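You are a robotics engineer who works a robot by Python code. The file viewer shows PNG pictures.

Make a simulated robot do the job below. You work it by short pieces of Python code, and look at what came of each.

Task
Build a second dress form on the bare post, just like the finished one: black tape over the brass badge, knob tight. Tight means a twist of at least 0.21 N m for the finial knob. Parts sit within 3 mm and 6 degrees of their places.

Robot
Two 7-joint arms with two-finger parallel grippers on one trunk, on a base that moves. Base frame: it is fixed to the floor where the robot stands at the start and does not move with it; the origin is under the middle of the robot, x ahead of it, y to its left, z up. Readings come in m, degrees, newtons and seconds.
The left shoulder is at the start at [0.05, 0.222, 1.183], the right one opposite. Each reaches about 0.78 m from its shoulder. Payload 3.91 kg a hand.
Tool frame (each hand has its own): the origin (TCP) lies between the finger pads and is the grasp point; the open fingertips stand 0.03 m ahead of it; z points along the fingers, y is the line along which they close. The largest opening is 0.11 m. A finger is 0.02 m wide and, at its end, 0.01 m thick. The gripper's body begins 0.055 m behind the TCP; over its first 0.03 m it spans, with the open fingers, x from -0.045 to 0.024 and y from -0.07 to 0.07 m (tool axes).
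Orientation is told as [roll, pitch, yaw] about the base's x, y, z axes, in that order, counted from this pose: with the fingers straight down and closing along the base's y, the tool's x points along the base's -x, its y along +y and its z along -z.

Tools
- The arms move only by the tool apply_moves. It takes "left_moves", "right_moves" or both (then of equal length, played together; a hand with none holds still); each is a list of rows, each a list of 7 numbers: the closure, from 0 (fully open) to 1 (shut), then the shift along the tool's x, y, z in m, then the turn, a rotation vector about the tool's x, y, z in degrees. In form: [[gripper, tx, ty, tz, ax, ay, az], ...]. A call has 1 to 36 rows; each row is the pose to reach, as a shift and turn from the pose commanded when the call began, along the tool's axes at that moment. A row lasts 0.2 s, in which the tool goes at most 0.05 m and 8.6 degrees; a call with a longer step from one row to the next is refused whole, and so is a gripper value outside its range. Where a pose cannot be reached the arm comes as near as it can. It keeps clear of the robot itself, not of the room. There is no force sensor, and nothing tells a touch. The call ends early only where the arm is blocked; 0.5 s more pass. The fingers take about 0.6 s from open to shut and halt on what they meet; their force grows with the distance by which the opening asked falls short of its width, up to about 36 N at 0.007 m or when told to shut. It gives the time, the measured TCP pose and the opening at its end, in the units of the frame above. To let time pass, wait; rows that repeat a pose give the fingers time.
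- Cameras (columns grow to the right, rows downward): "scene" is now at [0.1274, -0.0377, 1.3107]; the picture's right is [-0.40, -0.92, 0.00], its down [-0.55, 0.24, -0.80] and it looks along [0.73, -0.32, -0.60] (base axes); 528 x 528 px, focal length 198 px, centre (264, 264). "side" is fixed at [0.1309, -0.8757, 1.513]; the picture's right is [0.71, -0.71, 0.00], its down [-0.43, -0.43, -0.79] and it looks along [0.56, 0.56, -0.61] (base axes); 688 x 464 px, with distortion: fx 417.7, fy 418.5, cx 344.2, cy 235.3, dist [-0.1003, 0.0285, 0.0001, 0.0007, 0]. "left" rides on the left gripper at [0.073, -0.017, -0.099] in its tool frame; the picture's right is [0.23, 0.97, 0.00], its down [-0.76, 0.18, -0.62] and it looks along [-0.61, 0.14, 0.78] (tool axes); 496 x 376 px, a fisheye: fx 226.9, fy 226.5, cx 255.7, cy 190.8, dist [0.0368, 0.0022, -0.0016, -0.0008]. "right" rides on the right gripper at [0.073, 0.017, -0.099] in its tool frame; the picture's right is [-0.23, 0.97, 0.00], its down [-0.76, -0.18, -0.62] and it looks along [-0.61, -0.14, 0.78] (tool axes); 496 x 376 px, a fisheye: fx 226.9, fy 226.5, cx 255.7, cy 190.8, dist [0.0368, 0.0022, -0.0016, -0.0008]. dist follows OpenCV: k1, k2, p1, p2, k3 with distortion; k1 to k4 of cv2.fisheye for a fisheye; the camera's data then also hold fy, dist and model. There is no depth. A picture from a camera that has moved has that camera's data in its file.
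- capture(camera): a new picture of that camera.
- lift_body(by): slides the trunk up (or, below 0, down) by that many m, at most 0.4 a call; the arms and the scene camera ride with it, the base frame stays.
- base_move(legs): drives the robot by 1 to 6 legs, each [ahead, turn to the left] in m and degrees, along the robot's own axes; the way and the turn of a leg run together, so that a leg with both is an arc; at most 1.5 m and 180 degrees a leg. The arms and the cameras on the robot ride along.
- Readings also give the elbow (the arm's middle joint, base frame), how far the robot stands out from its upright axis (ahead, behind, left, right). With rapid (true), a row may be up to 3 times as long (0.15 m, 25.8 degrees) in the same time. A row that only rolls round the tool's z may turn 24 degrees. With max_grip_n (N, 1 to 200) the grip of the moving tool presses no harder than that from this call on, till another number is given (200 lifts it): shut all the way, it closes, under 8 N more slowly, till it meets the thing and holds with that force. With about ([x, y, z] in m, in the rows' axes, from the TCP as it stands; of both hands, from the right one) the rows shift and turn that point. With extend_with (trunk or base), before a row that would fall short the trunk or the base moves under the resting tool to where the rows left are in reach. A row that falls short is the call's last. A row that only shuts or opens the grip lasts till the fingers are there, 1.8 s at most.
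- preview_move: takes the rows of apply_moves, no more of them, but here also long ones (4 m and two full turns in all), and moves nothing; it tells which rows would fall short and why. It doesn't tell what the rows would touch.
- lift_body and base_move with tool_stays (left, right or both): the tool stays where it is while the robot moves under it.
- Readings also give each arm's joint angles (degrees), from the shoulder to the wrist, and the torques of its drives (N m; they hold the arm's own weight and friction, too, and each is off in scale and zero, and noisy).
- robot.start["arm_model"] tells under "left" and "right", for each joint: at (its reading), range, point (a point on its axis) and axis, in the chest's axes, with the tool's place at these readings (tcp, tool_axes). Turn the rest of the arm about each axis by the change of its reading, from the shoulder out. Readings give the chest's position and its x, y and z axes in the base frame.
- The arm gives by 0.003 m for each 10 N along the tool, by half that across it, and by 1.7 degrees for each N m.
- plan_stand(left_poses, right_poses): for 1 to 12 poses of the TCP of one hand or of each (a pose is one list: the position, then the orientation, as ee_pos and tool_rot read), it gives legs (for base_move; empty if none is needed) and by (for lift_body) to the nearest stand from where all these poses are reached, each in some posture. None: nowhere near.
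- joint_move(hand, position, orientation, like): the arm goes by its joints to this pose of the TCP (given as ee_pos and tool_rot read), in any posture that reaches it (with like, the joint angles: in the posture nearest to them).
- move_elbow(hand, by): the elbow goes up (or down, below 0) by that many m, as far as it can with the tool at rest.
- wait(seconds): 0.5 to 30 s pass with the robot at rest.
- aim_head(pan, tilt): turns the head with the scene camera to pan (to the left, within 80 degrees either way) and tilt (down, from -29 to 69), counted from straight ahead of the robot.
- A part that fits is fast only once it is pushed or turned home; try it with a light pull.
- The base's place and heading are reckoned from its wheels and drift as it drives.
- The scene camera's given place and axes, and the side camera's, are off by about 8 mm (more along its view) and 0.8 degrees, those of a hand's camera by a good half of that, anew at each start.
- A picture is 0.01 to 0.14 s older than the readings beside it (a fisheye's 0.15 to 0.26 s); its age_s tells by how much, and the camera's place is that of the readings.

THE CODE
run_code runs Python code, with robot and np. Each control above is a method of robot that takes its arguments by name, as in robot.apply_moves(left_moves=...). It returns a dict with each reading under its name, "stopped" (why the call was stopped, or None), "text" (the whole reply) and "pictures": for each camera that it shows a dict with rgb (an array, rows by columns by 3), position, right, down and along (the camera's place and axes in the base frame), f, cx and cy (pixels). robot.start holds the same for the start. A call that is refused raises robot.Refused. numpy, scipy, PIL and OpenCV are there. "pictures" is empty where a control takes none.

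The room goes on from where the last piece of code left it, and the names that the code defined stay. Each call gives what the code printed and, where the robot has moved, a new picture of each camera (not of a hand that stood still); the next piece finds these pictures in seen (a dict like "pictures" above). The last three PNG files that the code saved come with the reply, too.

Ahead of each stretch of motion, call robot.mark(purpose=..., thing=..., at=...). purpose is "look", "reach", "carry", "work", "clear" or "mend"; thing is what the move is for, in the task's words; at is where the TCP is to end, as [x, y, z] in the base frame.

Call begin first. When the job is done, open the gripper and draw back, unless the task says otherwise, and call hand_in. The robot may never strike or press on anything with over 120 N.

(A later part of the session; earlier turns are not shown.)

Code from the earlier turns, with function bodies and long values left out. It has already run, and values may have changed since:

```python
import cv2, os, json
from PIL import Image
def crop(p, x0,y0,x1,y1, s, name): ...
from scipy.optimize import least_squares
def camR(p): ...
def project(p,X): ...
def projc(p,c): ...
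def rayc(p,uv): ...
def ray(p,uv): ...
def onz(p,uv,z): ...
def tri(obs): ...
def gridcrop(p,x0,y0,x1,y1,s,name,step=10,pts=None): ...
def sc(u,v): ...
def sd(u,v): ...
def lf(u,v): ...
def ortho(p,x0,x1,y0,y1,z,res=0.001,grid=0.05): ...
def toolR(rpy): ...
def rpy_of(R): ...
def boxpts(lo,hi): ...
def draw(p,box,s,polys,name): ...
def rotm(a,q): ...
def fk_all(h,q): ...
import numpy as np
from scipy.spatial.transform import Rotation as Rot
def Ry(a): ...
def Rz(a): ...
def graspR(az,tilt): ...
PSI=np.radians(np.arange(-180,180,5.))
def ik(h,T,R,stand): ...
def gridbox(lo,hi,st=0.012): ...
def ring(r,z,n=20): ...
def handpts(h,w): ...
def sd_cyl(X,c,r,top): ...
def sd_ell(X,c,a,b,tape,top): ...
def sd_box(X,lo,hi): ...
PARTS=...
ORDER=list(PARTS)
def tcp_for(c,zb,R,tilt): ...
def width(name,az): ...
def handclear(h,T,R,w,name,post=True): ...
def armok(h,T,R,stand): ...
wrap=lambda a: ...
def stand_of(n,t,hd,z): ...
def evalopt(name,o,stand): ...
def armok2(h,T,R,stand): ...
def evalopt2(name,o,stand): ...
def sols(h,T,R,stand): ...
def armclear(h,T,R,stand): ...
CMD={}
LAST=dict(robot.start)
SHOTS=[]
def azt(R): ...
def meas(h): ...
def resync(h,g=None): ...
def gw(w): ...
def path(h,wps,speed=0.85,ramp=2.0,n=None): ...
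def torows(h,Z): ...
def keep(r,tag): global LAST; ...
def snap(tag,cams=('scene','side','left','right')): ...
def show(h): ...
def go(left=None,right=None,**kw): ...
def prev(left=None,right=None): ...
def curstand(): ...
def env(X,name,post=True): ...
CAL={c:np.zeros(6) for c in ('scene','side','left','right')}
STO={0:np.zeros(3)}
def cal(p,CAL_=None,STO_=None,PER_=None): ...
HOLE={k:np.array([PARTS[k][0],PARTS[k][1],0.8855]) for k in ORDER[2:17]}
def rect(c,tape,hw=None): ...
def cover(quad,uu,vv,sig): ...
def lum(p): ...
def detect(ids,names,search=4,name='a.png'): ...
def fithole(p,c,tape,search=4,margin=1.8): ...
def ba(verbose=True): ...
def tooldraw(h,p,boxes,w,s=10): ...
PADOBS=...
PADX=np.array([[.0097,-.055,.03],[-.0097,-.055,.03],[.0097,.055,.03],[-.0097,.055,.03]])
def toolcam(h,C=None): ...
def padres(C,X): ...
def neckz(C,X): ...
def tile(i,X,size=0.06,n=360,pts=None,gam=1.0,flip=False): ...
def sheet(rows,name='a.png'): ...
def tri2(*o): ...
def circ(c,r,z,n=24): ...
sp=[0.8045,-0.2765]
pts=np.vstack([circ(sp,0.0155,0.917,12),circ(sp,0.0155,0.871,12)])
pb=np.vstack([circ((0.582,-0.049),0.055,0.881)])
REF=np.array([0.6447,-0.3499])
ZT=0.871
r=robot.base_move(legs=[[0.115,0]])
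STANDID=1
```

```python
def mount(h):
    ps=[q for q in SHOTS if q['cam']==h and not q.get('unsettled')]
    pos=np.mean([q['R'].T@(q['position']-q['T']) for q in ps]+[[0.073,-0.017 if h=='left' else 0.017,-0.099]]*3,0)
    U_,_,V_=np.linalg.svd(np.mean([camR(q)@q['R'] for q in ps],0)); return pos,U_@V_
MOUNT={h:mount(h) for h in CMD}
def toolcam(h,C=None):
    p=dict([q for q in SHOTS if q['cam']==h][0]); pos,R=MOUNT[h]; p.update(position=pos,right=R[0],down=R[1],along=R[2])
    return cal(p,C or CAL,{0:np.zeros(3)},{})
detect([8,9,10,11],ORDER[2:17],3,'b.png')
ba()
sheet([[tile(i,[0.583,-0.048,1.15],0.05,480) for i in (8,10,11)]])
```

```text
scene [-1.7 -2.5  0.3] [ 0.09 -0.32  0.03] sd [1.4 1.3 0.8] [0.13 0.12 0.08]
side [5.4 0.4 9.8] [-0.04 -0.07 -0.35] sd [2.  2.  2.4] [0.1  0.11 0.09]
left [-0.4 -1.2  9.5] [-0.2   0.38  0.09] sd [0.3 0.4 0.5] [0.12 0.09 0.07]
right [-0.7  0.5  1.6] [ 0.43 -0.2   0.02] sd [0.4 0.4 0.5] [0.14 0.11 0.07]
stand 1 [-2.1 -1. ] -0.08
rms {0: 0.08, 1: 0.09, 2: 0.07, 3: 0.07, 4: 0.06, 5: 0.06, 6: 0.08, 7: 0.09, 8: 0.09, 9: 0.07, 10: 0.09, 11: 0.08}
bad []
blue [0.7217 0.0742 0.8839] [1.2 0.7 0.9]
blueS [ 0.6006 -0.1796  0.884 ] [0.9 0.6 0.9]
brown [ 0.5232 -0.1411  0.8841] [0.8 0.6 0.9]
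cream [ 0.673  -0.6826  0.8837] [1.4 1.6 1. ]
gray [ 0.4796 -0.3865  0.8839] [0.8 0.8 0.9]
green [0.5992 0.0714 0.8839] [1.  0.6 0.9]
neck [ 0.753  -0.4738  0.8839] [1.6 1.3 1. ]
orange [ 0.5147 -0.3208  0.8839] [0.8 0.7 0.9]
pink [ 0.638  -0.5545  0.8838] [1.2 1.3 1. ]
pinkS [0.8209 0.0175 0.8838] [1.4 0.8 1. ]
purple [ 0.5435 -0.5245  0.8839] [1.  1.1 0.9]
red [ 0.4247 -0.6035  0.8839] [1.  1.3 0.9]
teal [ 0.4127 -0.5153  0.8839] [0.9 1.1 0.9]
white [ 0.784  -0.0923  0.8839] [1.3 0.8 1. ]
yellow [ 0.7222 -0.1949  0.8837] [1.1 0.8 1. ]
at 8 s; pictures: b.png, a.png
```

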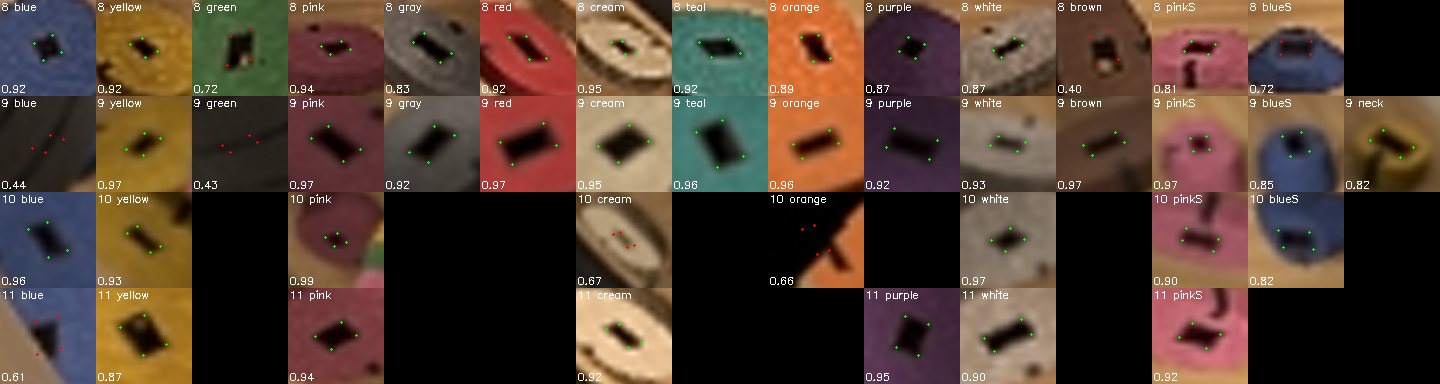

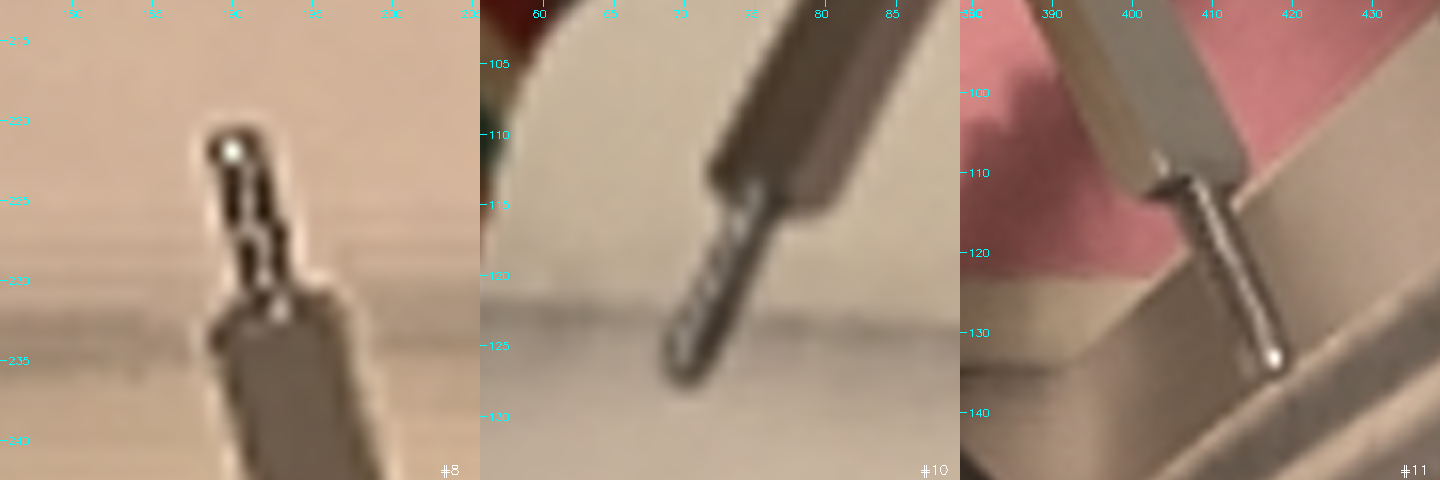

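```python
from scipy.ndimage import map_coordinates
def edge_search(p,uv,nrm,rng=3.0,minstr=8):
    """strongest colour edge along the normals; returns offsets (px) and strengths"""
    s=np.arange(-rng-1,rng+1.01,0.25); Pq=uv[:,None,:]+s[None,:,None]*nrm[:,None,:]; tn=np.stack([-nrm[:,1],nrm[:,0]],1)
    im=p['rgb'].astype(float); V=0
    for t in (-1,0,1):
        Q_=Pq+t*tn[:,None,:]; V=V+np.stack([map_coordinates(im[...,c],[Q_[...,1],Q_[...,0]],order=1,mode='nearest') for c in range(3)],-1)/3
    G=np.linalg.norm(V[:,4:]-V[:,:-4],axis=-1)/1.73; sg=s[2:-2]; off=np.full(len(uv),np.nan); stn=np.zeros(len(uv))
    H,W_=im.shape[:2]
    for j in range(len(uv)):
        if not(3<uv[j,0]<W_-4 and 3<uv[j,1]<H-4): continue
        k=G[j].argmax()
        if k<2 or k>len(sg)-3 or G[j,k]<minstr: continue
        lo,hi=max(0,k-5),min(len(sg),k+6); w=np.maximum(G[j,lo:hi]-0.5*G[j,k],0); off[j]=(w*sg[lo:hi]).sum()/w.sum(); stn[j]=G[j,k]
    return off,stn
def bar_sil(p,x,zs):
    c=rect(np.array([x[0],x[1],0]),x[4],(x[2],x[3])); v=c[:,:2]-p['position'][:2]; a=wrap(np.degrees(np.arctan2(v[:,1],v[:,0])-np.arctan2(*(x[:2]-p['position'][:2])[::-1])))
    out=[]
    for j in (a.argmin(),a.argmax()):
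        out.append(c[j]+np.stack([x[5]*(zs-1.14),x[6]*(zs-1.14),zs],1))
    return np.vstack(out)
def fitbar(views,x0,free=(0,1,2,3,4,5,6),rng=2.0,name=None):
    x=np.array(x0,float); free=list(free)
    for it in range(4):
        data=[]
        for i,z0,z1 in views:
            p=cal(SHOTS[i]); zs=np.linspace(z0,z1,25); X=bar_sil(p,x,zs); uv=project(p,X); t=project(p,X+[0,0,1e-3])-uv; t/=np.linalg.norm(t,axis=1)[:,None]; n=np.stack([-t[:,1],t[:,0]],1)
            off,stn=edge_search(p,uv,n,rng); m=np.isfinite(off); data.append((p,zs,m,uv+n*np.nan_to_num(off)[:,None],n))
        def res(y,det=False):
            xx=x.copy(); xx[free]=y; r=[((project(p,bar_sil(p,xx,zs))-e)*n).sum(1)[m] for p,zs,m,e,n in data]
            if det: return r
            return np.concatenate(r+[[(xx[4]-x0[4])/5*0.3]])
        s=least_squares(res,x[free],x_scale=np.array([1e-3,1e-3,1e-3,1e-3,1,1e-2,1e-2])[free],loss='cauchy',f_scale=0.3); x[free]=s.x
    print('bar',x.round(4),[(v[0],len(r),round(float(np.median(np.abs(r))),2)) for v,r in zip(views,res(x[free],True))])
    return x
BAR=fitbar([(2,0.93,1.07),(3,0.93,1.13),(4,0.93,1.13),(6,0.93,1.13),(7,0.93,1.10),(8,0.93,1.13),(10,0.93,1.13),(11,1.02,1.13)],[0.5835,-0.0483,0.0068,0.0125,164,0,0])
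print(tri2((8,(190.2,222.2)),(10,(70.3,126)),(11,(417.3,132.7))))
print(tri2((8,(192.9,232.0)),(10,(75.6,114.2)),(11,(407.8,112.0))))
print('spool top',tri2((4,(251.3,235.2)),(5,(362.3,206.2)),(7,(224.4,130.3))))
```

```text
bar [  0.5831  -0.0469   0.0074   0.0134 166.5117  -0.0034   0.0023] [(2, 36, 0.14), (3, 43, 0.46), (4, 48, 0.22), (6, 47, 0.13), (7, 48, 0.08), (8, 41, 0.43), (10, 41, 0.17), (11, 47, 0.17)]
(array([ 0.5833, -0.0468,  1.1623]), [array([-0.6, -0.3]), array([-0.3, -0.5]), array([-0.9,  0.2])])
(array([ 0.5831, -0.0473,  1.1431]), [array([-0.6, -0.2]), array([-0.3, -0.3]), array([-0.9,  0. ])])
spool top (array([ 0.8045, -0.2775,  0.9156]), [array([0.2, 0.1]), array([0., 0.]), array([0.3, 0.1])])
at 8 s; pictures: none, as the robot has not moved
```

```python
PIV=np.array([0.576,-0.046,0])
def w2r(X,s=None):
    o=STO[STANDID if s is None else s]; return (np.asarray(X,float)-PIV-[o[0],o[1],0])@Rz(o[2])[0]+PIV
def r2w(X,s=None):
    o=STO[STANDID if s is None else s]; return (np.asarray(X,float)-PIV)@Rz(o[2])[0].T+PIV+[o[0],o[1],0]
def a2r(a): return a-np.degrees(STO[STANDID][2])
POST=np.array([0.5835,-0.0472]); BADGE=165.
PARTS['spool']=(0.8045,-0.2775,None,.03,.03,.045)
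def check(h,Z,name,psis=(30,60,90,120),held=None,stand=None,every=1):
    stand=stand or curstand(); idx=[np.argmin(abs(np.degrees(PSI)-p)) for p in psis]
    for j,z in enumerate(Z):
        if j%every and j!=len(Z)-1: continue
        R=graspR(z[3],z[4]); X=np.vstack(handpts(h,0.11*(1-z[5])))@R.T+z[:3]
        d={k:v.min() for k,v in env(r2w(X),name).items()}; ks=sorted(d,key=d.get)[:2]; s='%2d %s %4d %2d '%(j,z[:3].round(3),z[3],z[4])+' '.join('%s %d'%(k,d[k]*1000) for k in ks)+' tab %d'%((X[:,2].min()-ZT)*1000)
        if held is not None:
            Y=held@R.T+z[:3]; d={k:v.min() for k,v in env(r2w(Y),name).items()}; k=min(d,key=d.get); s+=' held:%s %d'%(k,d[k]*1000)
        r=ik(h,z[:3],R,stand)
        if r is None: s+=' UNREACH'
        else:
            Q,el,mg=r; W=z[:3]-0.19*R[:,2]; seg=el[idx,None,:]+np.linspace(0,1,10)[None,:,None]*(W-el[idx])[:,None,:]
            e=env(r2w(seg),name); c=np.min([e[k].min(1) for k in ('post','ref','hot','towel')]+[seg[...,2].min(1)-0.885],0)-0.05
            s+=' | q4 %d mg %s arm %s'%(Q[0,0,3],mg[0,idx].round().astype(int),(c*1000).round().astype(int))
        print(s)
def tcp_at(cw,az,tilt,ahead=0.0):
    """TCP (robot frame) that puts the fingers' lowest corner at world point cw, less 'ahead' along the heading"""
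    R=graspR(az,tilt); a=np.radians(az); return w2r(cw)-ahead*np.array([np.cos(a),np.sin(a),0])-R@np.array([0.0097*min(1,tilt/20),0,0.03])
Tg=tcp_at([0.8045,-0.2775,ZT+0.0075],-42,45,0.005); Rg=graspR(-42,45); Tp=Tg-0.045*Rg[:,2]
Z=path('right',[([0.665,-0.185,1.05],-22,42,gw(0.07)),(Tp,-42,45,gw(0.055))])
check('right',np.vstack([Z,[np.r_[Tg,-42,45,gw(0.055)]]]),'spool'); prev(right=np.vstack([Z,[np.r_[Tg,-42,45,gw(0.055)]]]))
```

```text
0 [ 0.56  -0.171  1.183]   -1 35 post 52 ref 90 tab 281 | q4 119 mg [-23  -2  23  23] arm [124 145 195 195]
 1 [ 0.577 -0.172  1.16 ]   -4 36 post 55 ref 78 tab 258 | q4 118 mg [-19  -1  23  23] arm [123 138 167 167]
 2 [ 0.6   -0.174  1.129]   -9 38 post 57 ref 71 tab 228 | q4 116 mg [-12   2  24  23] arm [ 99 128 130 130]
 3 [ 0.624 -0.177  1.1  ]  -13 39 post 51 ref 68 tab 199 | q4 113 mg [-6  5 25 23] arm [82 95 95 95]
 4 [ 0.648 -0.182  1.07 ]  -18 41 post 44 ref 65 tab 170 | q4 107 mg [ 0  9 25 23] arm [63 63 63 63]
 5 [ 0.672 -0.187  1.042]  -23 42 post 40 ref 65 tab 141 | q4 101 mg [ 6 12 27 23] arm [39 39 39 39]
 6 [ 0.697 -0.196  1.014]  -28 43 post 31 ref 61 tab 114 | q4 93 mg [12 16 28 23] arm [31 31 31 31]
 7 [ 0.721 -0.209  0.988]  -32 43 post 36 ref 55 tab 88 | q4 84 mg [18 21 31 23] arm [37 37 37 37]
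 8 [ 0.745 -0.225  0.963]  -37 44 yellow 50 ref 51 tab 63 | q4 74 mg [24 26 34 23] arm [54 54 54 54]
 9 [ 0.763 -0.237  0.944]  -40 44 yellow 48 ref 52 tab 45 | q4 65 mg [29 30 37 24] arm [68 61 50 56]
10 [ 0.769 -0.242  0.938]  -42 45 yellow 50 ref 52 tab 39 | q4 61 mg [31 31 38 24] arm [72 59 49 54]
11 [ 0.793 -0.263  0.907]  -42 45 yellow 25 ref 52 tab 7 | q4 47 mg [30 38 41 25] arm [59 47 39 43]
12 rows: every row is in reach
at 8 s; pictures: scene, side
```

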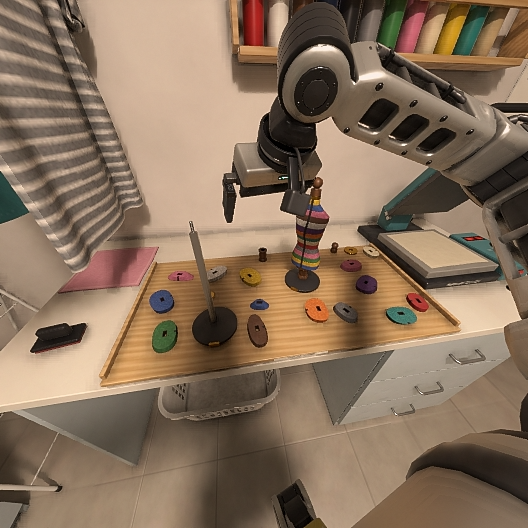

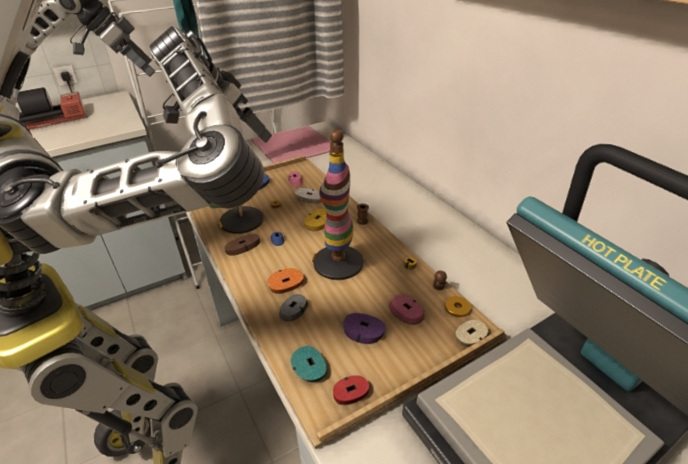

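```python
Z=path('right',[([0.665,-0.196,1.05],-21,42,gw(0.07)),(Tp,-42,45,gw(0.055))],ramp=3)
robot.mark(purpose='reach',thing='wooden spool',at=list(Tg))
r=go(right=Z)
def snap(tag,cams=('scene','side','left','right'),settled=()):
    out={}
    for c in cams:
        r=robot.capture(camera=c); p=dict(r['pictures'][c]); p.update(cam=c,tag=tag,stand=STANDID,id=len(SHOTS))
        if c in CMD:
            p['T'],p['R']=meas(c); p['w']=LAST[c+'_gripper_width']; p['unsettled']=c not in settled; p['cmd']=dict(CMD[c])
            pos,Rm=MOUNT[c]; Rt=camR(p).T@Rm; p['Tc']=p['position']-Rt@pos; p['Rc']=Rt
            print(c,'#%d'%p['id'],'TCP by camera data - cmd mm',((p['Tc']-CMD[c]['T'])*1000).round(1),np.degrees(Rot.from_matrix(Rt@CMD[c]['R'].T).as_rotvec()).round(2))
        SHOTS.append(p); out[c]=p
    return out
s3=snap('spool pre',('right','scene','side'))
sheet([[tile(12,[0.8045,-0.2775,0.893],0.08,600,pts=np.vstack([circ(PARTS['spool'][:2],0.015,0.9156,16),circ(PARTS['spool'][:2],0.015,0.871,16)])),tile(12,[REF[0],REF[1],0.93],0.14,600,gam=0.7)]])
```

```text
right at [ 0.7691 -0.2408  0.9389] az,tilt [-41.8  45.3] err mm [0.2 1.1 0.5] rot [-0.25 -0.18  0.23] w 0.0549 q [81.6, 22.5, -97.1, 62.4, 41.3, -75.8, 93.9] elbow [0.4458, -0.3192, 1.1362] chest [0.1139, -0.0002, 1.1803]
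right #12 TCP by camera data - cmd mm [ 0.9 -0.2  0.2] [-0.11 -0.15  0.06]
at 11 s; pictures: scene, right, side, a.png
```

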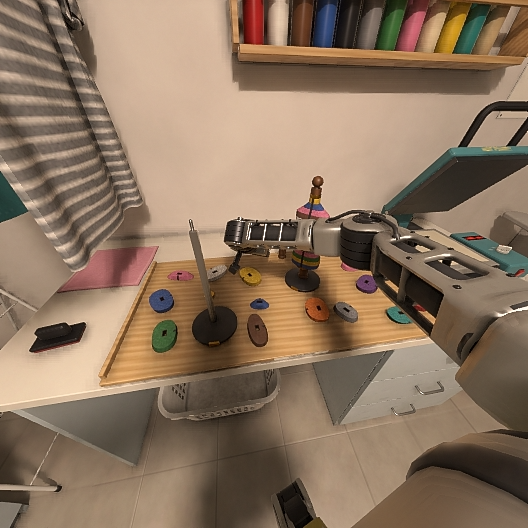

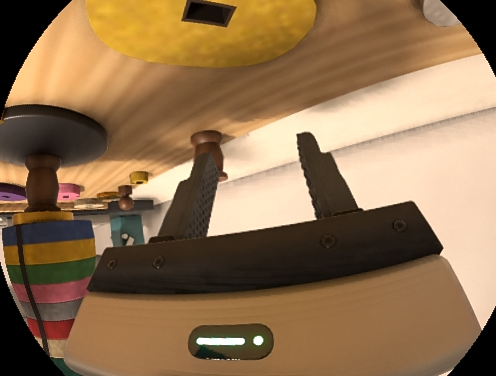

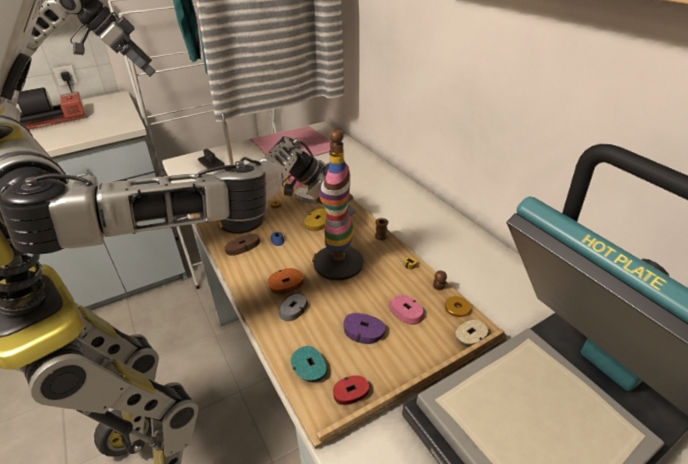

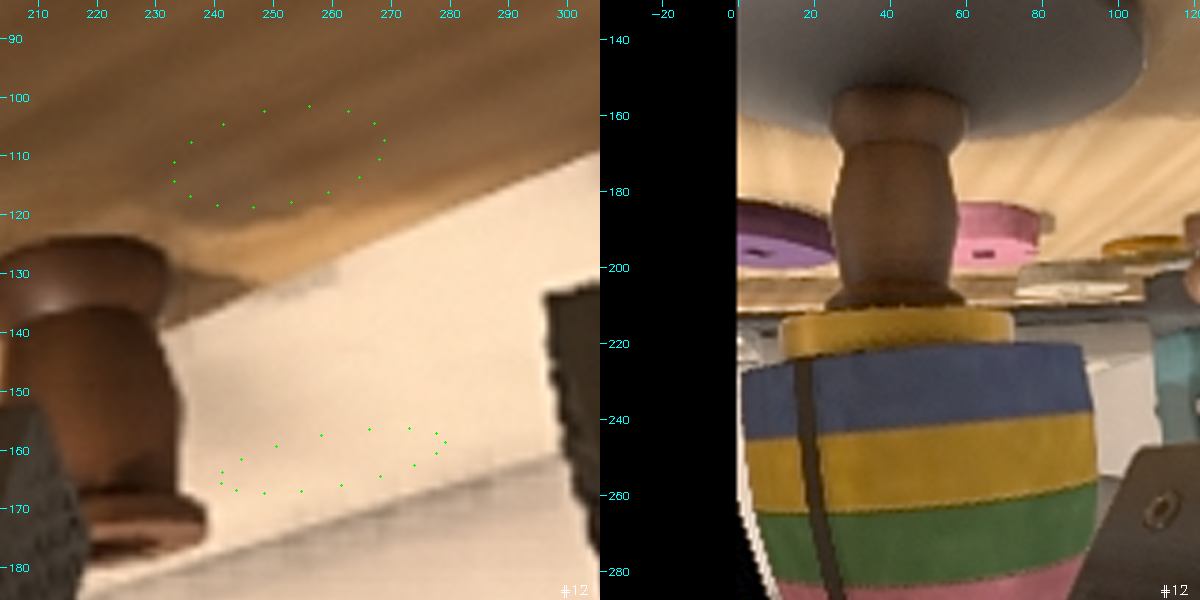

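```python
s4=snap('spool moved',('right','side'))
print([ (p['id'],p['cam'],p['age_s']) for p in SHOTS[-5:]])
sheet([[tile(i,[0.79,-0.30,0.893],0.16,480) for i in (9,14,16)],[tile(i,[0.79,-0.31,0.893],0.12,480) for i in (12,15)]])
```

```text
right #15 TCP by camera data - cmd mm [ 0.8 -0.5  0.1] [-0.12 -0.15  0.06]
[(12, 'right', 0.182), (13, 'scene', 0.081), (14, 'side', 0.095), (15, 'right', 0.163), (16, 'side', 0.095)]
at 11 s; pictures: a.png
```

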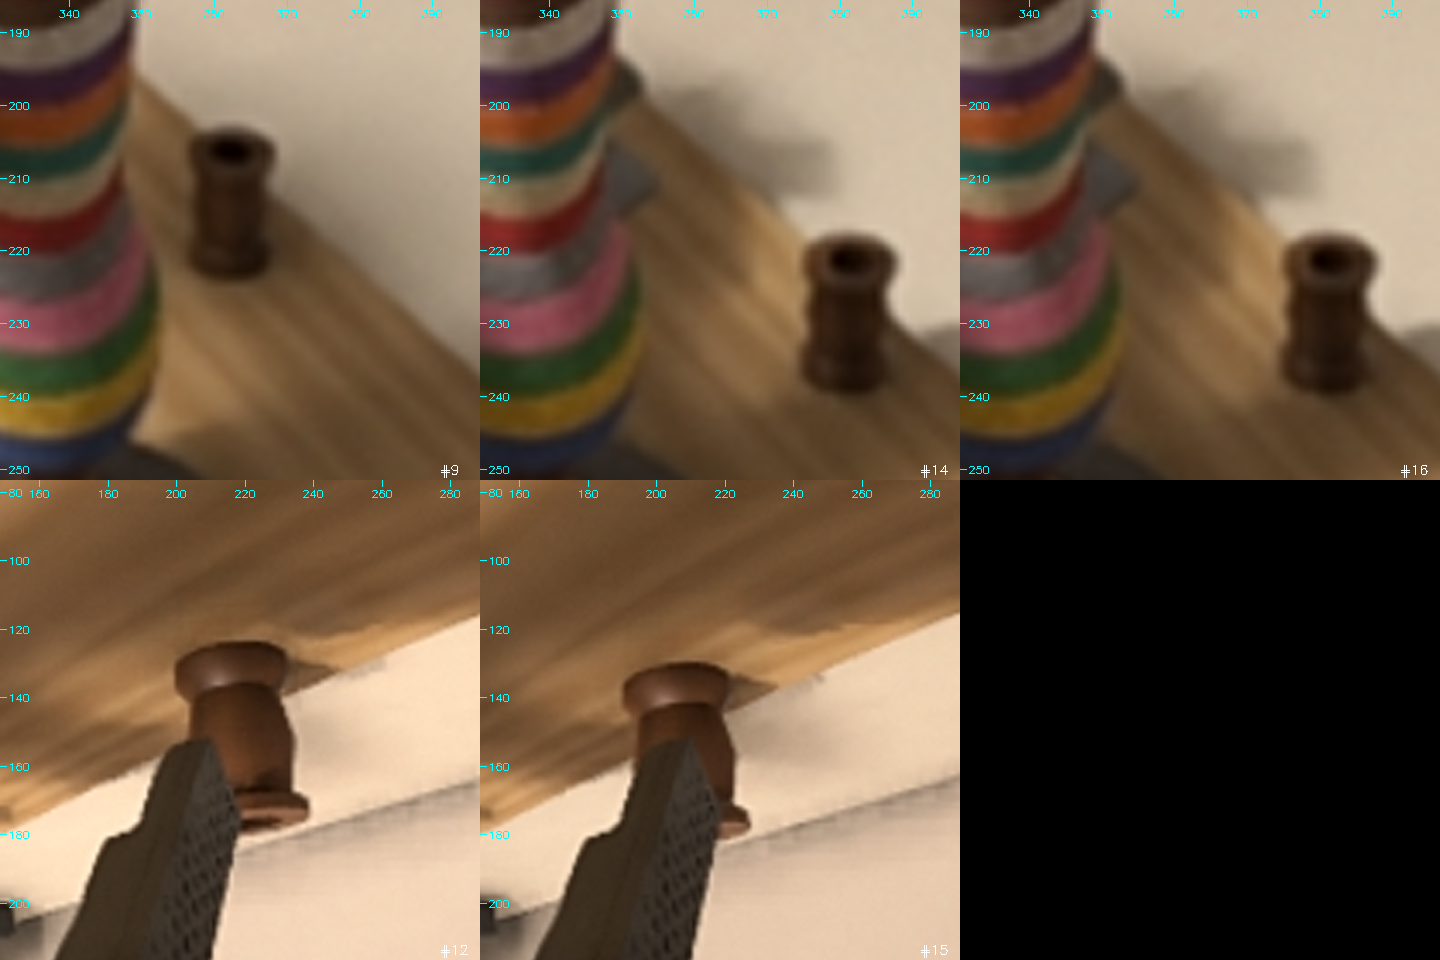

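```python
sp=onz(cal(SHOTS[16]),(381.3,221.5),0.9156)[0]; print(sp)
pts=np.vstack([circ(sp,0.015,0.9156,16),circ(sp,0.0135,0.871,16),circ(sp,0.015,0.876,16)])
sheet([[tile(i,[sp[0],sp[1],0.893],0.08,600,pts=pts) for i in (15,16)]])
PARTS['spool']=(sp[0],sp[1],None,.03,.03,.045)
for stand in (curstand(),(0.15,0,0,1.18),(0.18,0,0,1.18)):
  for az in (-42,-50,-58,-66):
    for tl in (45,52):
        T=tcp_at([sp[0],sp[1],ZT+0.0075],az,tl,0.005); print(np.round(stand,2),end=' '); check('right',[np.r_[T,az,tl,gw(0.05)]],'spool',stand=stand)
```

```text
[ 0.7877 -0.3559  0.9156]
[ 0.11 -0.   -0.2   1.18]  0 [ 0.776 -0.342  0.907]  -42 45 ref -16 yellow 31 tab 7 | q4 57 mg [39 43 49 24] arm [ -6 -15 -20 -18]
[ 0.11 -0.   -0.2   1.18]  0 [ 0.773 -0.339  0.905]  -42 52 ref -16 yellow 12 tab 7 | q4 61 mg [39 44 48 23] arm [ 7 -1 -7 -5]
[ 0.11 -0.   -0.2   1.18]  0 [ 0.778 -0.34   0.907]  -50 45 ref -2 yellow 27 tab 7 | q4 50 mg [36 39 45 25] arm [ 6 -3 -8 -6]
[ 0.11 -0.   -0.2   1.18]  0 [ 0.776 -0.337  0.905]  -50 52 ref -2 yellow 7 tab 7 | q4 53 mg [36 39 43 24] arm [20 10  4  6]
[ 0.11 -0.   -0.2   1.18]  0 [ 0.78  -0.338  0.907]  -58 45 ref 10 yellow 25 tab 7 | q4 40 mg [33 38 39 25] arm [18  8  3  6]
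[ 0.11 -0.   -0.2   1.18]  0 [ 0.778 -0.335  0.905]  -58 52 yellow 7 ref 10 tab 7 | q4 43 mg [32 37 40 25] arm [31 21 16 19]
[ 0.11 -0.   -0.2   1.18]  0 [ 0.782 -0.337  0.907]  -66 45 ref 20 yellow 25 tab 7 | q4 23 mg [21 21 21 21] arm [30 25 23 24]
[ 0.11 -0.   -0.2   1.18]  0 [ 0.781 -0.334  0.905]  -66 52 yellow 7 ref 20 tab 7 | q4 25 mg [24 24 24 24] arm [43 38 35 37]
[0.15 0.   0.   1.18]  0 [ 0.776 -0.342  0.907]  -42 45 ref -16 yellow 31 tab 7 | q4 72 mg [35 37 44 21] arm [ -8 -21 -28 -26]
[0.15 0.   0.   1.18]  0 [ 0.773 -0.339  0.905]  -42 52 ref -16 yellow 12 tab 7 | q4 75 mg [39 37 42 21] arm [  5  -7 -14 -14]
[0.15 0.   0.   1.18]  0 [ 0.778 -0.34   0.907]  -50 45 ref -2 yellow 27 tab 7 | q4 66 mg [32 32 39 22] arm [  1 -13 -22 -19]
[0.15 0.   0.   1.18]  0 [ 0.776 -0.337  0.905]  -50 52 ref -2 yellow 7 tab 7 | q4 69 mg [35 32 37 22] arm [15  1 -9 -7]
[0.15 0.   0.   1.18]  0 [ 0.78  -0.338  0.907]  -58 45 ref 10 yellow 25 tab 7 | q4 59 mg [29 29 35 23] arm [ 10  -6 -14 -12]
[0.15 0.   0.   1.18]  0 [ 0.778 -0.335  0.905]  -58 52 yellow 7 ref 10 tab 7 | q4 61 mg [31 28 33 23] arm [25  8 -2  0]
[0.15 0.   0.   1.18]  0 [ 0.782 -0.337  0.907]  -66 45 ref 20 yellow 25 tab 7 | q4 50 mg [27 26 32 24] arm [18  2 -7 -2]
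[0.15 0.   0.   1.18]  0 [ 0.781 -0.334  0.905]  -66 52 yellow 7 ref 20 tab 7 | q4 51 mg [28 26 30 24] arm [33 15  7 11]
[0.18 0.   0.   1.18]  0 [ 0.776 -0.342  0.907]  -42 45 ref -16 yellow 31 tab 7 | q4 82 mg [31 32 40 19] arm [-11 -26 -34 -35]
[0.18 0.   0.   1.18]  0 [ 0.773 -0.339  0.905]  -42 52 ref -16 yellow 12 tab 7 | q4 84 mg [35 33 38 19] arm [  4 -11 -21 -22]
[0.18 0.   0.   1.18]  0 [ 0.778 -0.34   0.907]  -50 45 ref -2 yellow 27 tab 7 | q4 77 mg [27 28 35 21] arm [ -1 -20 -31 -29]
[0.18 0.   0.   1.18]  0 [ 0.776 -0.337  0.905]  -50 52 ref -2 yellow 7 tab 7 | q4 79 mg [30 28 32 20] arm [ 13  -6 -18 -18]
[0.18 0.   0.   1.18]  0 [ 0.78  -0.338  0.907]  -58 45 ref 10 yellow 25 tab 7 | q4 71 mg [24 23 30 22] arm [  5 -14 -27 -25]
[0.18 0.   0.   1.18]  0 [ 0.778 -0.335  0.905]  -58 52 yellow 7 ref 10 tab 7 | q4 72 mg [26 23 28 22] arm [ 20  -1 -15 -13]
[0.18 0.   0.   1.18]  0 [ 0.782 -0.337  0.907]  -66 45 ref 20 yellow 25 tab 7 | q4 64 mg [21 20 27 23] arm [ 12 -11 -22 -19]
[0.18 0.   0.   1.18]  0 [ 0.781 -0.334  0.905]  -66 52 yellow 7 ref 20 tab 7 | q4 64 mg [22 19 24 23] arm [ 26   2 -10  -8]
at 11 s; pictures: a.png
```

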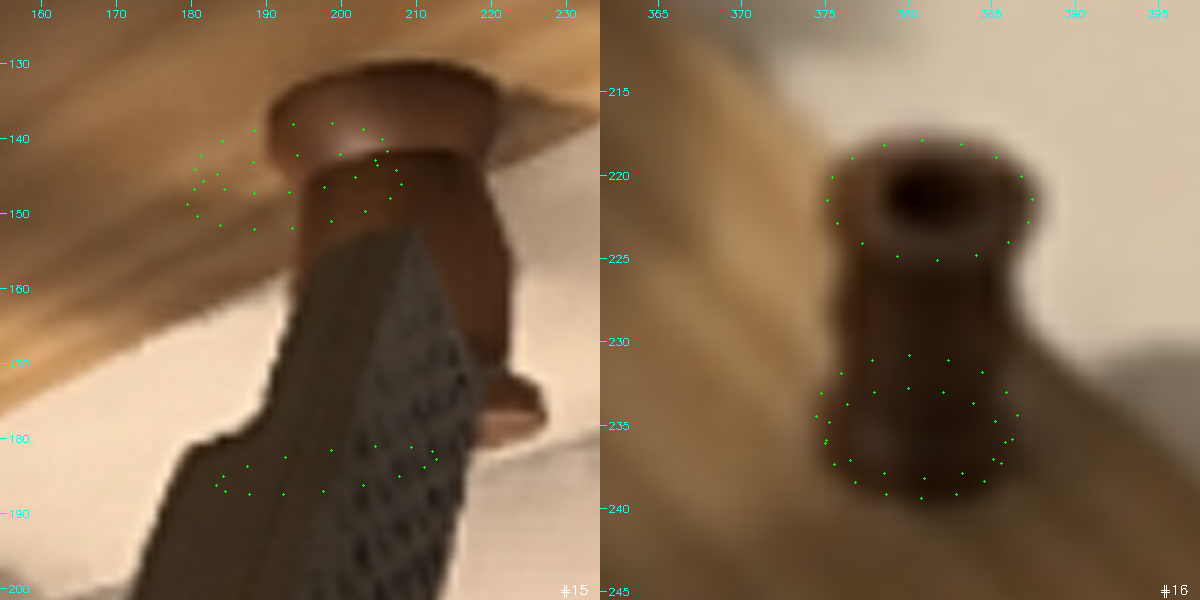

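```python
r=robot.wait(seconds=0.5); keep(r,''); show('right')
s4=snap('spool moved',('right','side','scene'),settled=('right',))
sheet([[tile(i,[sp[0],sp[1],0.893],0.10,600,pts=pts) for i in (17,18)]])
```

```text
right at [ 0.7689 -0.2411  0.9389] az,tilt [-41.8  45.3] err mm [-0.   0.8  0.5] rot [-0.25 -0.18  0.23] w 0.0549 q [81.6, 22.6, -97.1, 62.5, 41.3, -75.8, 93.9] elbow [0.4421, -0.3183, 1.1364] chest [0.1139, -0.0002, 1.1803]
right #17 TCP by camera data - cmd mm [ 0.8 -0.5  0.3] [-0.1  -0.15  0.09]
at 12 s; pictures: scene, side, a.png
```

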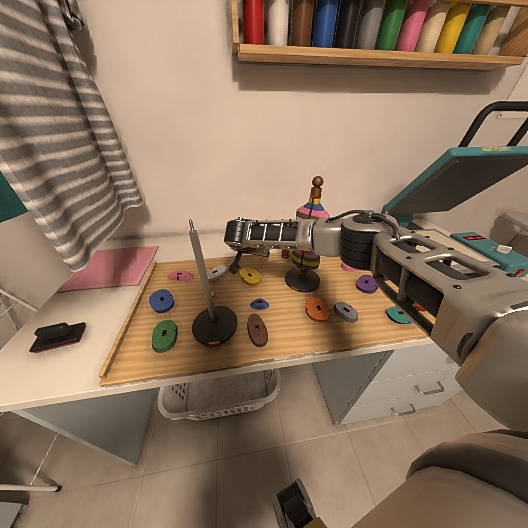

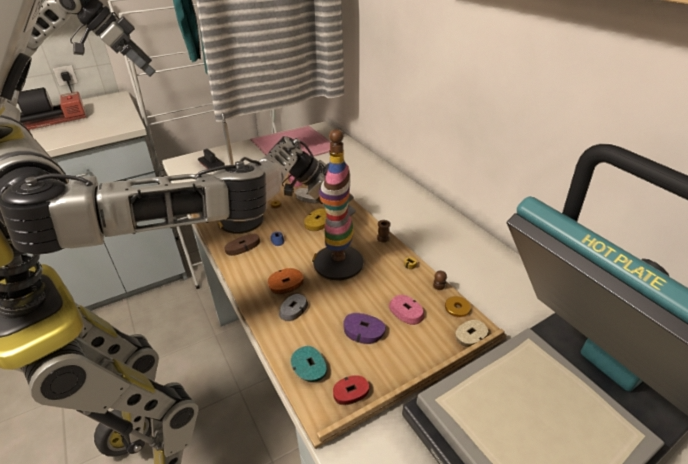

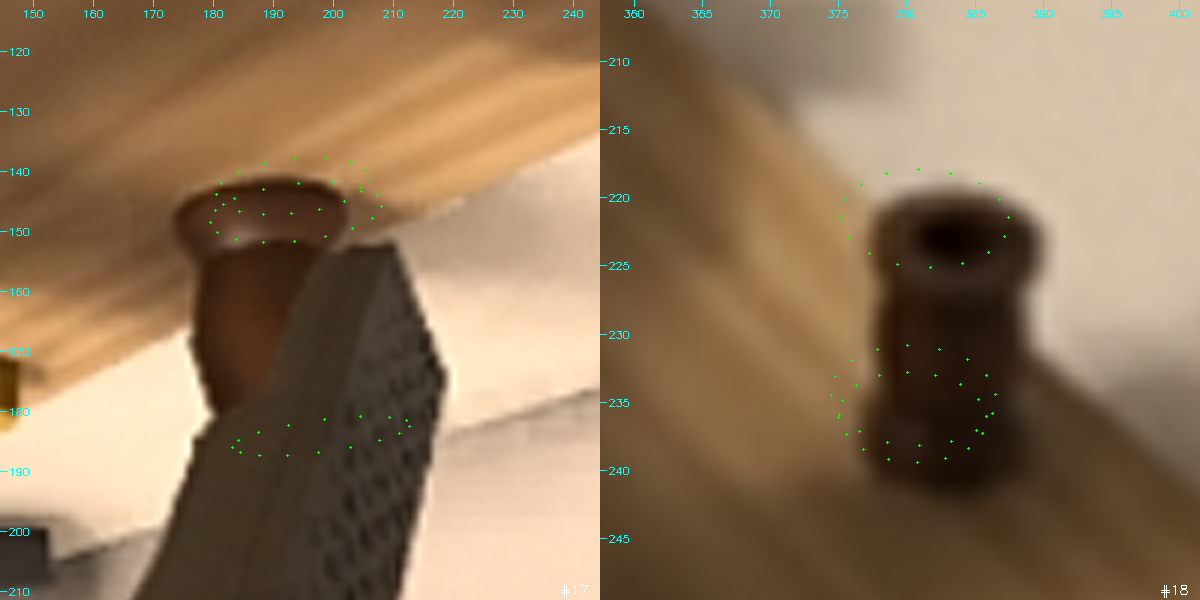

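```python
sp=onz(cal(SHOTS[18]),(383.6,223.3),0.9156)[0]; print(sp)
PARTS['spool']=(sp[0],sp[1],None,.03,.03,.045)
pts=np.vstack([circ(sp,0.015,0.9156,16),circ(sp,0.0145,0.871,16)])
sheet([[tile(i,[sp[0],sp[1],0.893],0.08,500,pts=pts) for i in (17,18)]])
for stand in (curstand(),):
  for az in (-60,-64,-68,-72):
    for tl in (48,52):
        T=tcp_at([sp[0],sp[1],ZT+0.010],az,tl,0.005); print(np.round(stand,2),end=' '); check('right',[np.r_[T,az,tl,gw(0.05)]],'spool',stand=stand)
for stand in ((0.204,-0.092,0,1.2),):
  for az in (55,65,75,85):
    for tl in (42,):
        T=tcp_at([sp[0],sp[1],ZT+0.010],az,tl,0.005); print(np.round(stand,2),end=' '); check('right',[np.r_[T,az,tl,gw(0.05)]],'spool',stand=stand)
```

```text
[ 0.786  -0.3647  0.9156]
[ 0.11 -0.   -0.2   1.18]  0 [ 0.778 -0.345  0.908]  -60 48 ref 7 yellow 21 tab 9 | q4 40 mg [33 37 38 25] arm [19  9  4  7]
[ 0.11 -0.   -0.2   1.18]  0 [ 0.777 -0.344  0.907]  -60 52 ref 7 yellow 10 tab 9 | q4 41 mg [32 36 40 25] arm [26 17 12 14]
[ 0.11 -0.   -0.2   1.18]  0 [ 0.779 -0.345  0.908]  -64 48 ref 12 yellow 21 tab 9 | q4 32 mg [30 31 31 26] arm [24 16 13 15]
[ 0.11 -0.   -0.2   1.18]  0 [ 0.779 -0.343  0.907]  -64 52 yellow 10 ref 12 tab 9 | q4 33 mg [30 32 32 26] arm [32 24 20 23]
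[ 0.11 -0.   -0.2   1.18]  0 [ 0.781 -0.344  0.908]  -68 48 ref 17 yellow 21 tab 9 | q4 21 mg [19 19 19 19] arm [31 27 25 27]
[ 0.11 -0.   -0.2   1.18]  0 [ 0.78  -0.342  0.907]  -68 52 yellow 10 ref 17 tab 9 | q4 21 mg [20 20 20 20] arm [39 35 33 34]
[ 0.11 -0.   -0.2   1.18]  0 [ 0.782 -0.344  0.908]  -72 48 yellow 21 ref 21 tab 9 UNREACH
[ 0.11 -0.   -0.2   1.18]  0 [ 0.782 -0.342  0.907]  -72 52 yellow 10 ref 21 tab 9 UNREACH
[ 0.2  -0.09  0.    1.2 ]  0 [ 0.778 -0.378  0.91 ]   55 42 ref 16 pink 46 tab 9 | q4 69 mg [35 51 49 10] arm [30 41 45 44]
[ 0.2  -0.09  0.    1.2 ]  0 [ 0.781 -0.38   0.91 ]   65 42 ref 26 neck 42 tab 9 | q4 59 mg [30 45 41  6] arm [36 51 56 55]
[ 0.2  -0.09  0.    1.2 ]  0 [ 0.784 -0.381  0.91 ]   75 42 knob 16 ref 33 tab 9 | q4 47 mg [25 37 37  5] arm [34 51 57 54]
[ 0.2  -0.09  0.    1.2 ]  0 [ 0.787 -0.381  0.91 ]   85 42 knob 13 neck 40 tab 9 | q4 29 mg [21 28 28  5] arm [23 35 39 36]
at 12 s; pictures: a.png
```

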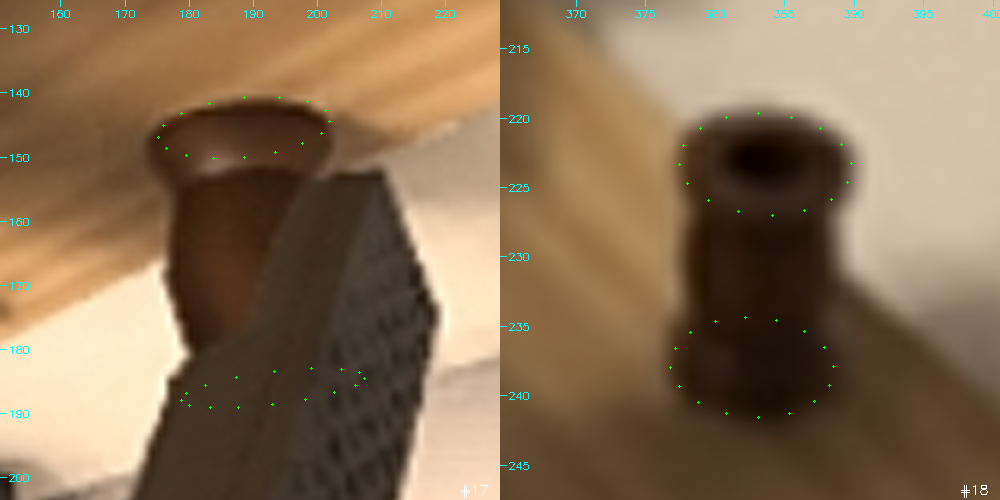

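```python
AZs,TLs=-65,51
Tg=tcp_at([sp[0],sp[1],ZT+0.0115],AZs,TLs,0.005); Rg=graspR(AZs,TLs); Tp=Tg-0.04*Rg[:,2]+[0.003,0,0]
Z=path('right',[(Tp,AZs,TLs,gw(0.055))],speed=0.6)
Zall=np.vstack([Z,[np.r_[Tg,AZs,TLs,gw(0.055)]]])
check('right',Zall,'spool'); prev(right=Zall)
```

```text
0 [ 0.769 -0.246  0.938]  -43 45 ref 50 yellow 52 tab 38 | q4 61 mg [30 30 37 24] arm [74 57 47 52]
 1 [ 0.769 -0.257  0.938]  -46 46 ref 44 yellow 55 tab 38 | q4 59 mg [30 30 36 24] arm [72 55 45 50]
 2 [ 0.769 -0.271  0.937]  -51 47 ref 35 yellow 50 tab 38 | q4 56 mg [29 29 34 24] arm [67 51 42 46]
 3 [ 0.769 -0.286  0.936]  -55 48 ref 28 yellow 46 tab 37 | q4 53 mg [29 28 33 24] arm [62 47 39 43]
 4 [ 0.769 -0.3    0.935]  -60 49 ref 22 yellow 43 tab 36 | q4 48 mg [29 27 32 25] arm [57 44 36 40]
 5 [ 0.769 -0.311  0.934]  -63 50 ref 18 yellow 40 tab 36 | q4 44 mg [29 27 31 25] arm [53 41 34 38]
 6 [ 0.769 -0.315  0.934]  -65 51 ref 16 yellow 39 tab 36 | q4 42 mg [29 27 31 25] arm [52 40 34 37]
 7 [ 0.779 -0.343  0.909]  -65 51 ref 13 yellow 14 tab 11 | q4 31 mg [29 30 30 26] arm [32 24 21 23]
8 rows: every row is in reach
at 12 s; pictures: scene, side
```

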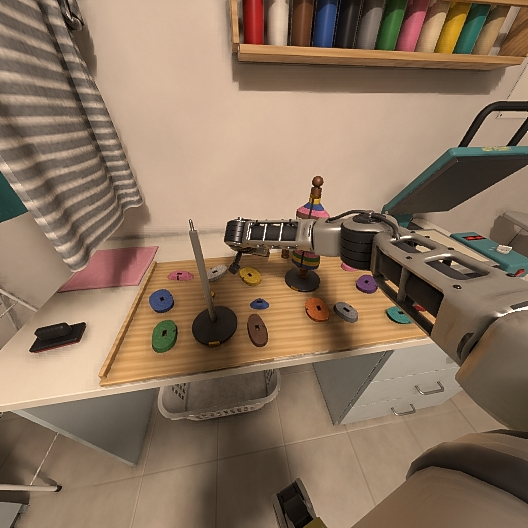

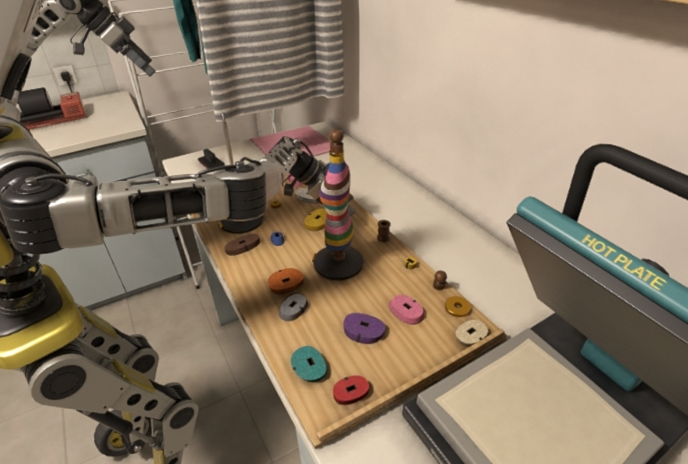

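```python
robot.mark(purpose='reach',thing='wooden spool',at=list(Tg))
r=go(right=Z)
s5=snap('spool pre2',('right','side'))
sheet([[tile(s5['right']['id'],[sp[0],sp[1],0.893],0.07,700,pts=pts),tile(s5['side']['id'],[sp[0],sp[1],0.95],0.25,700,pts=pts)]])
```

```text
right at [ 0.7688 -0.313   0.9337] az,tilt [-65.1  51.1] err mm [-0.2  2.1 -0.4] rot [-0.14  0.07 -0.06] w 0.0549 q [78.8, 16.4, -97.0, 42.7, 38.4, -82.3, 102.6] elbow [0.4474, -0.2885, 1.1271] chest [0.1137, -0.0018, 1.1861]
right #20 TCP by camera data - cmd mm [-1.2  2.3 -1.3] [-0.09  0.07  0.  ]
at 14 s; pictures: scene, right, side, a.png
```

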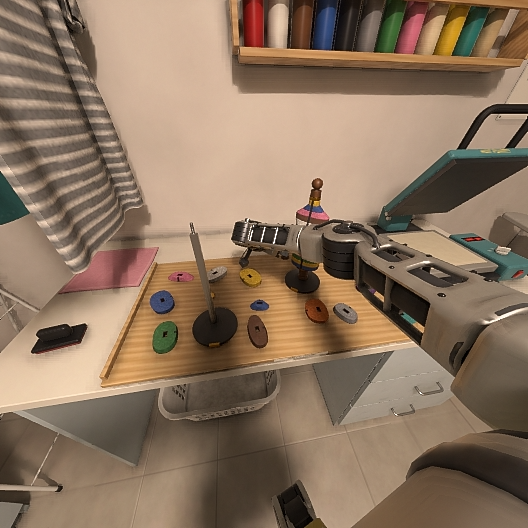

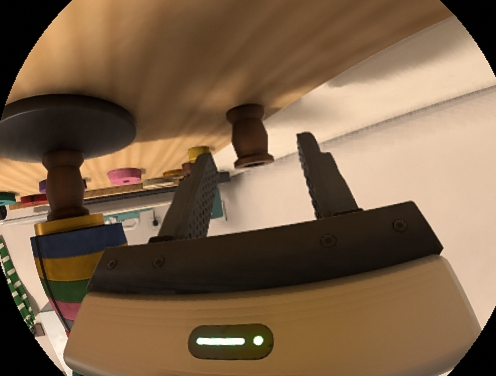

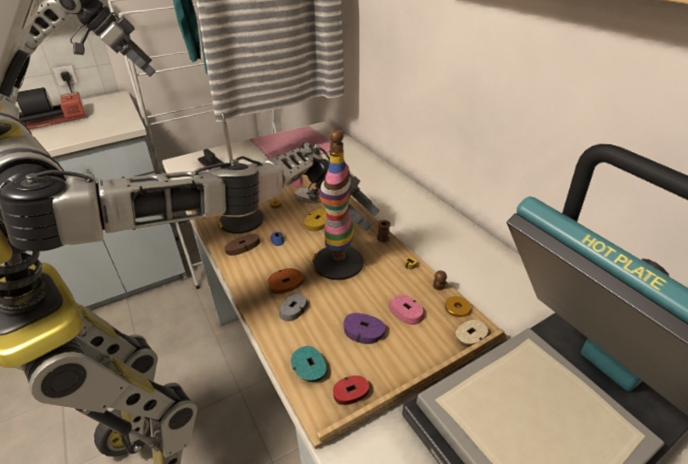

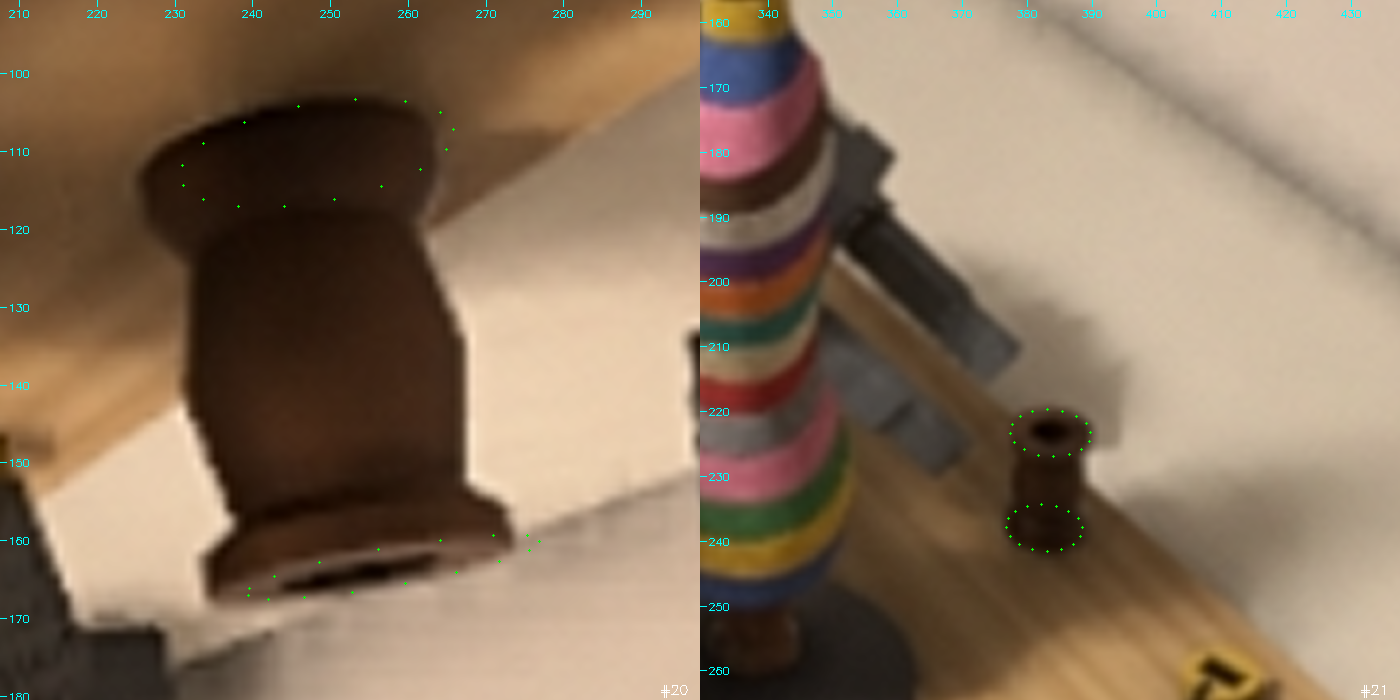

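```python
p=cal(s5['right']); print(tri2((20,(253.6,162.8)),(21,(383.6,223.3))), onz(p,(244.6,110.7),0.8715))
sp2=tri2((20,(253.6,162.8)),(21,(383.6,223.3)))[0]
ylat=Rg[:,1]; sp2=sp+ylat*((sp2-sp)@ylat)*0.8; print(sp2)
Tg=tcp_at([sp2[0],sp2[1],ZT+0.012],AZs,TLs,0.005)
check('right',[np.r_[Tg,AZs,TLs,gw(0.055)]],'spool')
r=go(right=path('right',[(Tg,AZs,TLs,gw(0.05))],speed=0.35))
r=go(right=[np.r_[Tg,AZs,TLs,1.0]],max_grip_n=12)
s6=snap('spool gripped',('right','side'))
sheet([[tile(s6['right']['id'],[sp2[0],sp2[1],0.893],0.07,700,pts=np.vstack([circ(sp2,0.016,0.9156,16),circ(sp2,0.0155,0.871,16)])),tile(s6['side']['id'],[sp[0],sp[1],0.92],0.15,700)]])
```

```text
(array([ 0.7838, -0.3658,  0.9155]), [array([1.5, 1.3]), array([-0.2,  0.6])]) [[ 0.7823 -0.3631  0.8715]]
[ 0.7842 -0.3655  0.9156]
 0 [ 0.777 -0.344  0.909]  -65 51 ref 11 yellow 15 tab 11 | q4 31 mg [29 30 30 26] arm [31 23 20 22]
right at [ 0.7767 -0.3437  0.9102] az,tilt [-65.1  51.1] err mm [-0.7  0.4  0.8] rot [-0.14  0.07 -0.06] w 0.05 q [76.0, 14.4, -96.4, 32.3, 37.7, -74.8, 99.3] elbow [0.4479, -0.2781, 1.1107] chest [0.1137, -0.0018, 1.1861]
right at [ 0.7768 -0.3437  0.91  ] az,tilt [-65.1  51.1] err mm [-0.6  0.4  0.6] rot [-0.14  0.07 -0.06] w 0.03 q [76.0, 14.3, -96.4, 32.2, 37.7, -74.8, 99.3] elbow [0.4479, -0.2781, 1.1107] chest [0.1137, -0.0018, 1.1861]
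right #22 TCP by camera data - cmd mm [ 1.1  1.4 -0.1] [-0.11  0.11 -0.01]
at 17 s; pictures: scene, right, side, a.png
```

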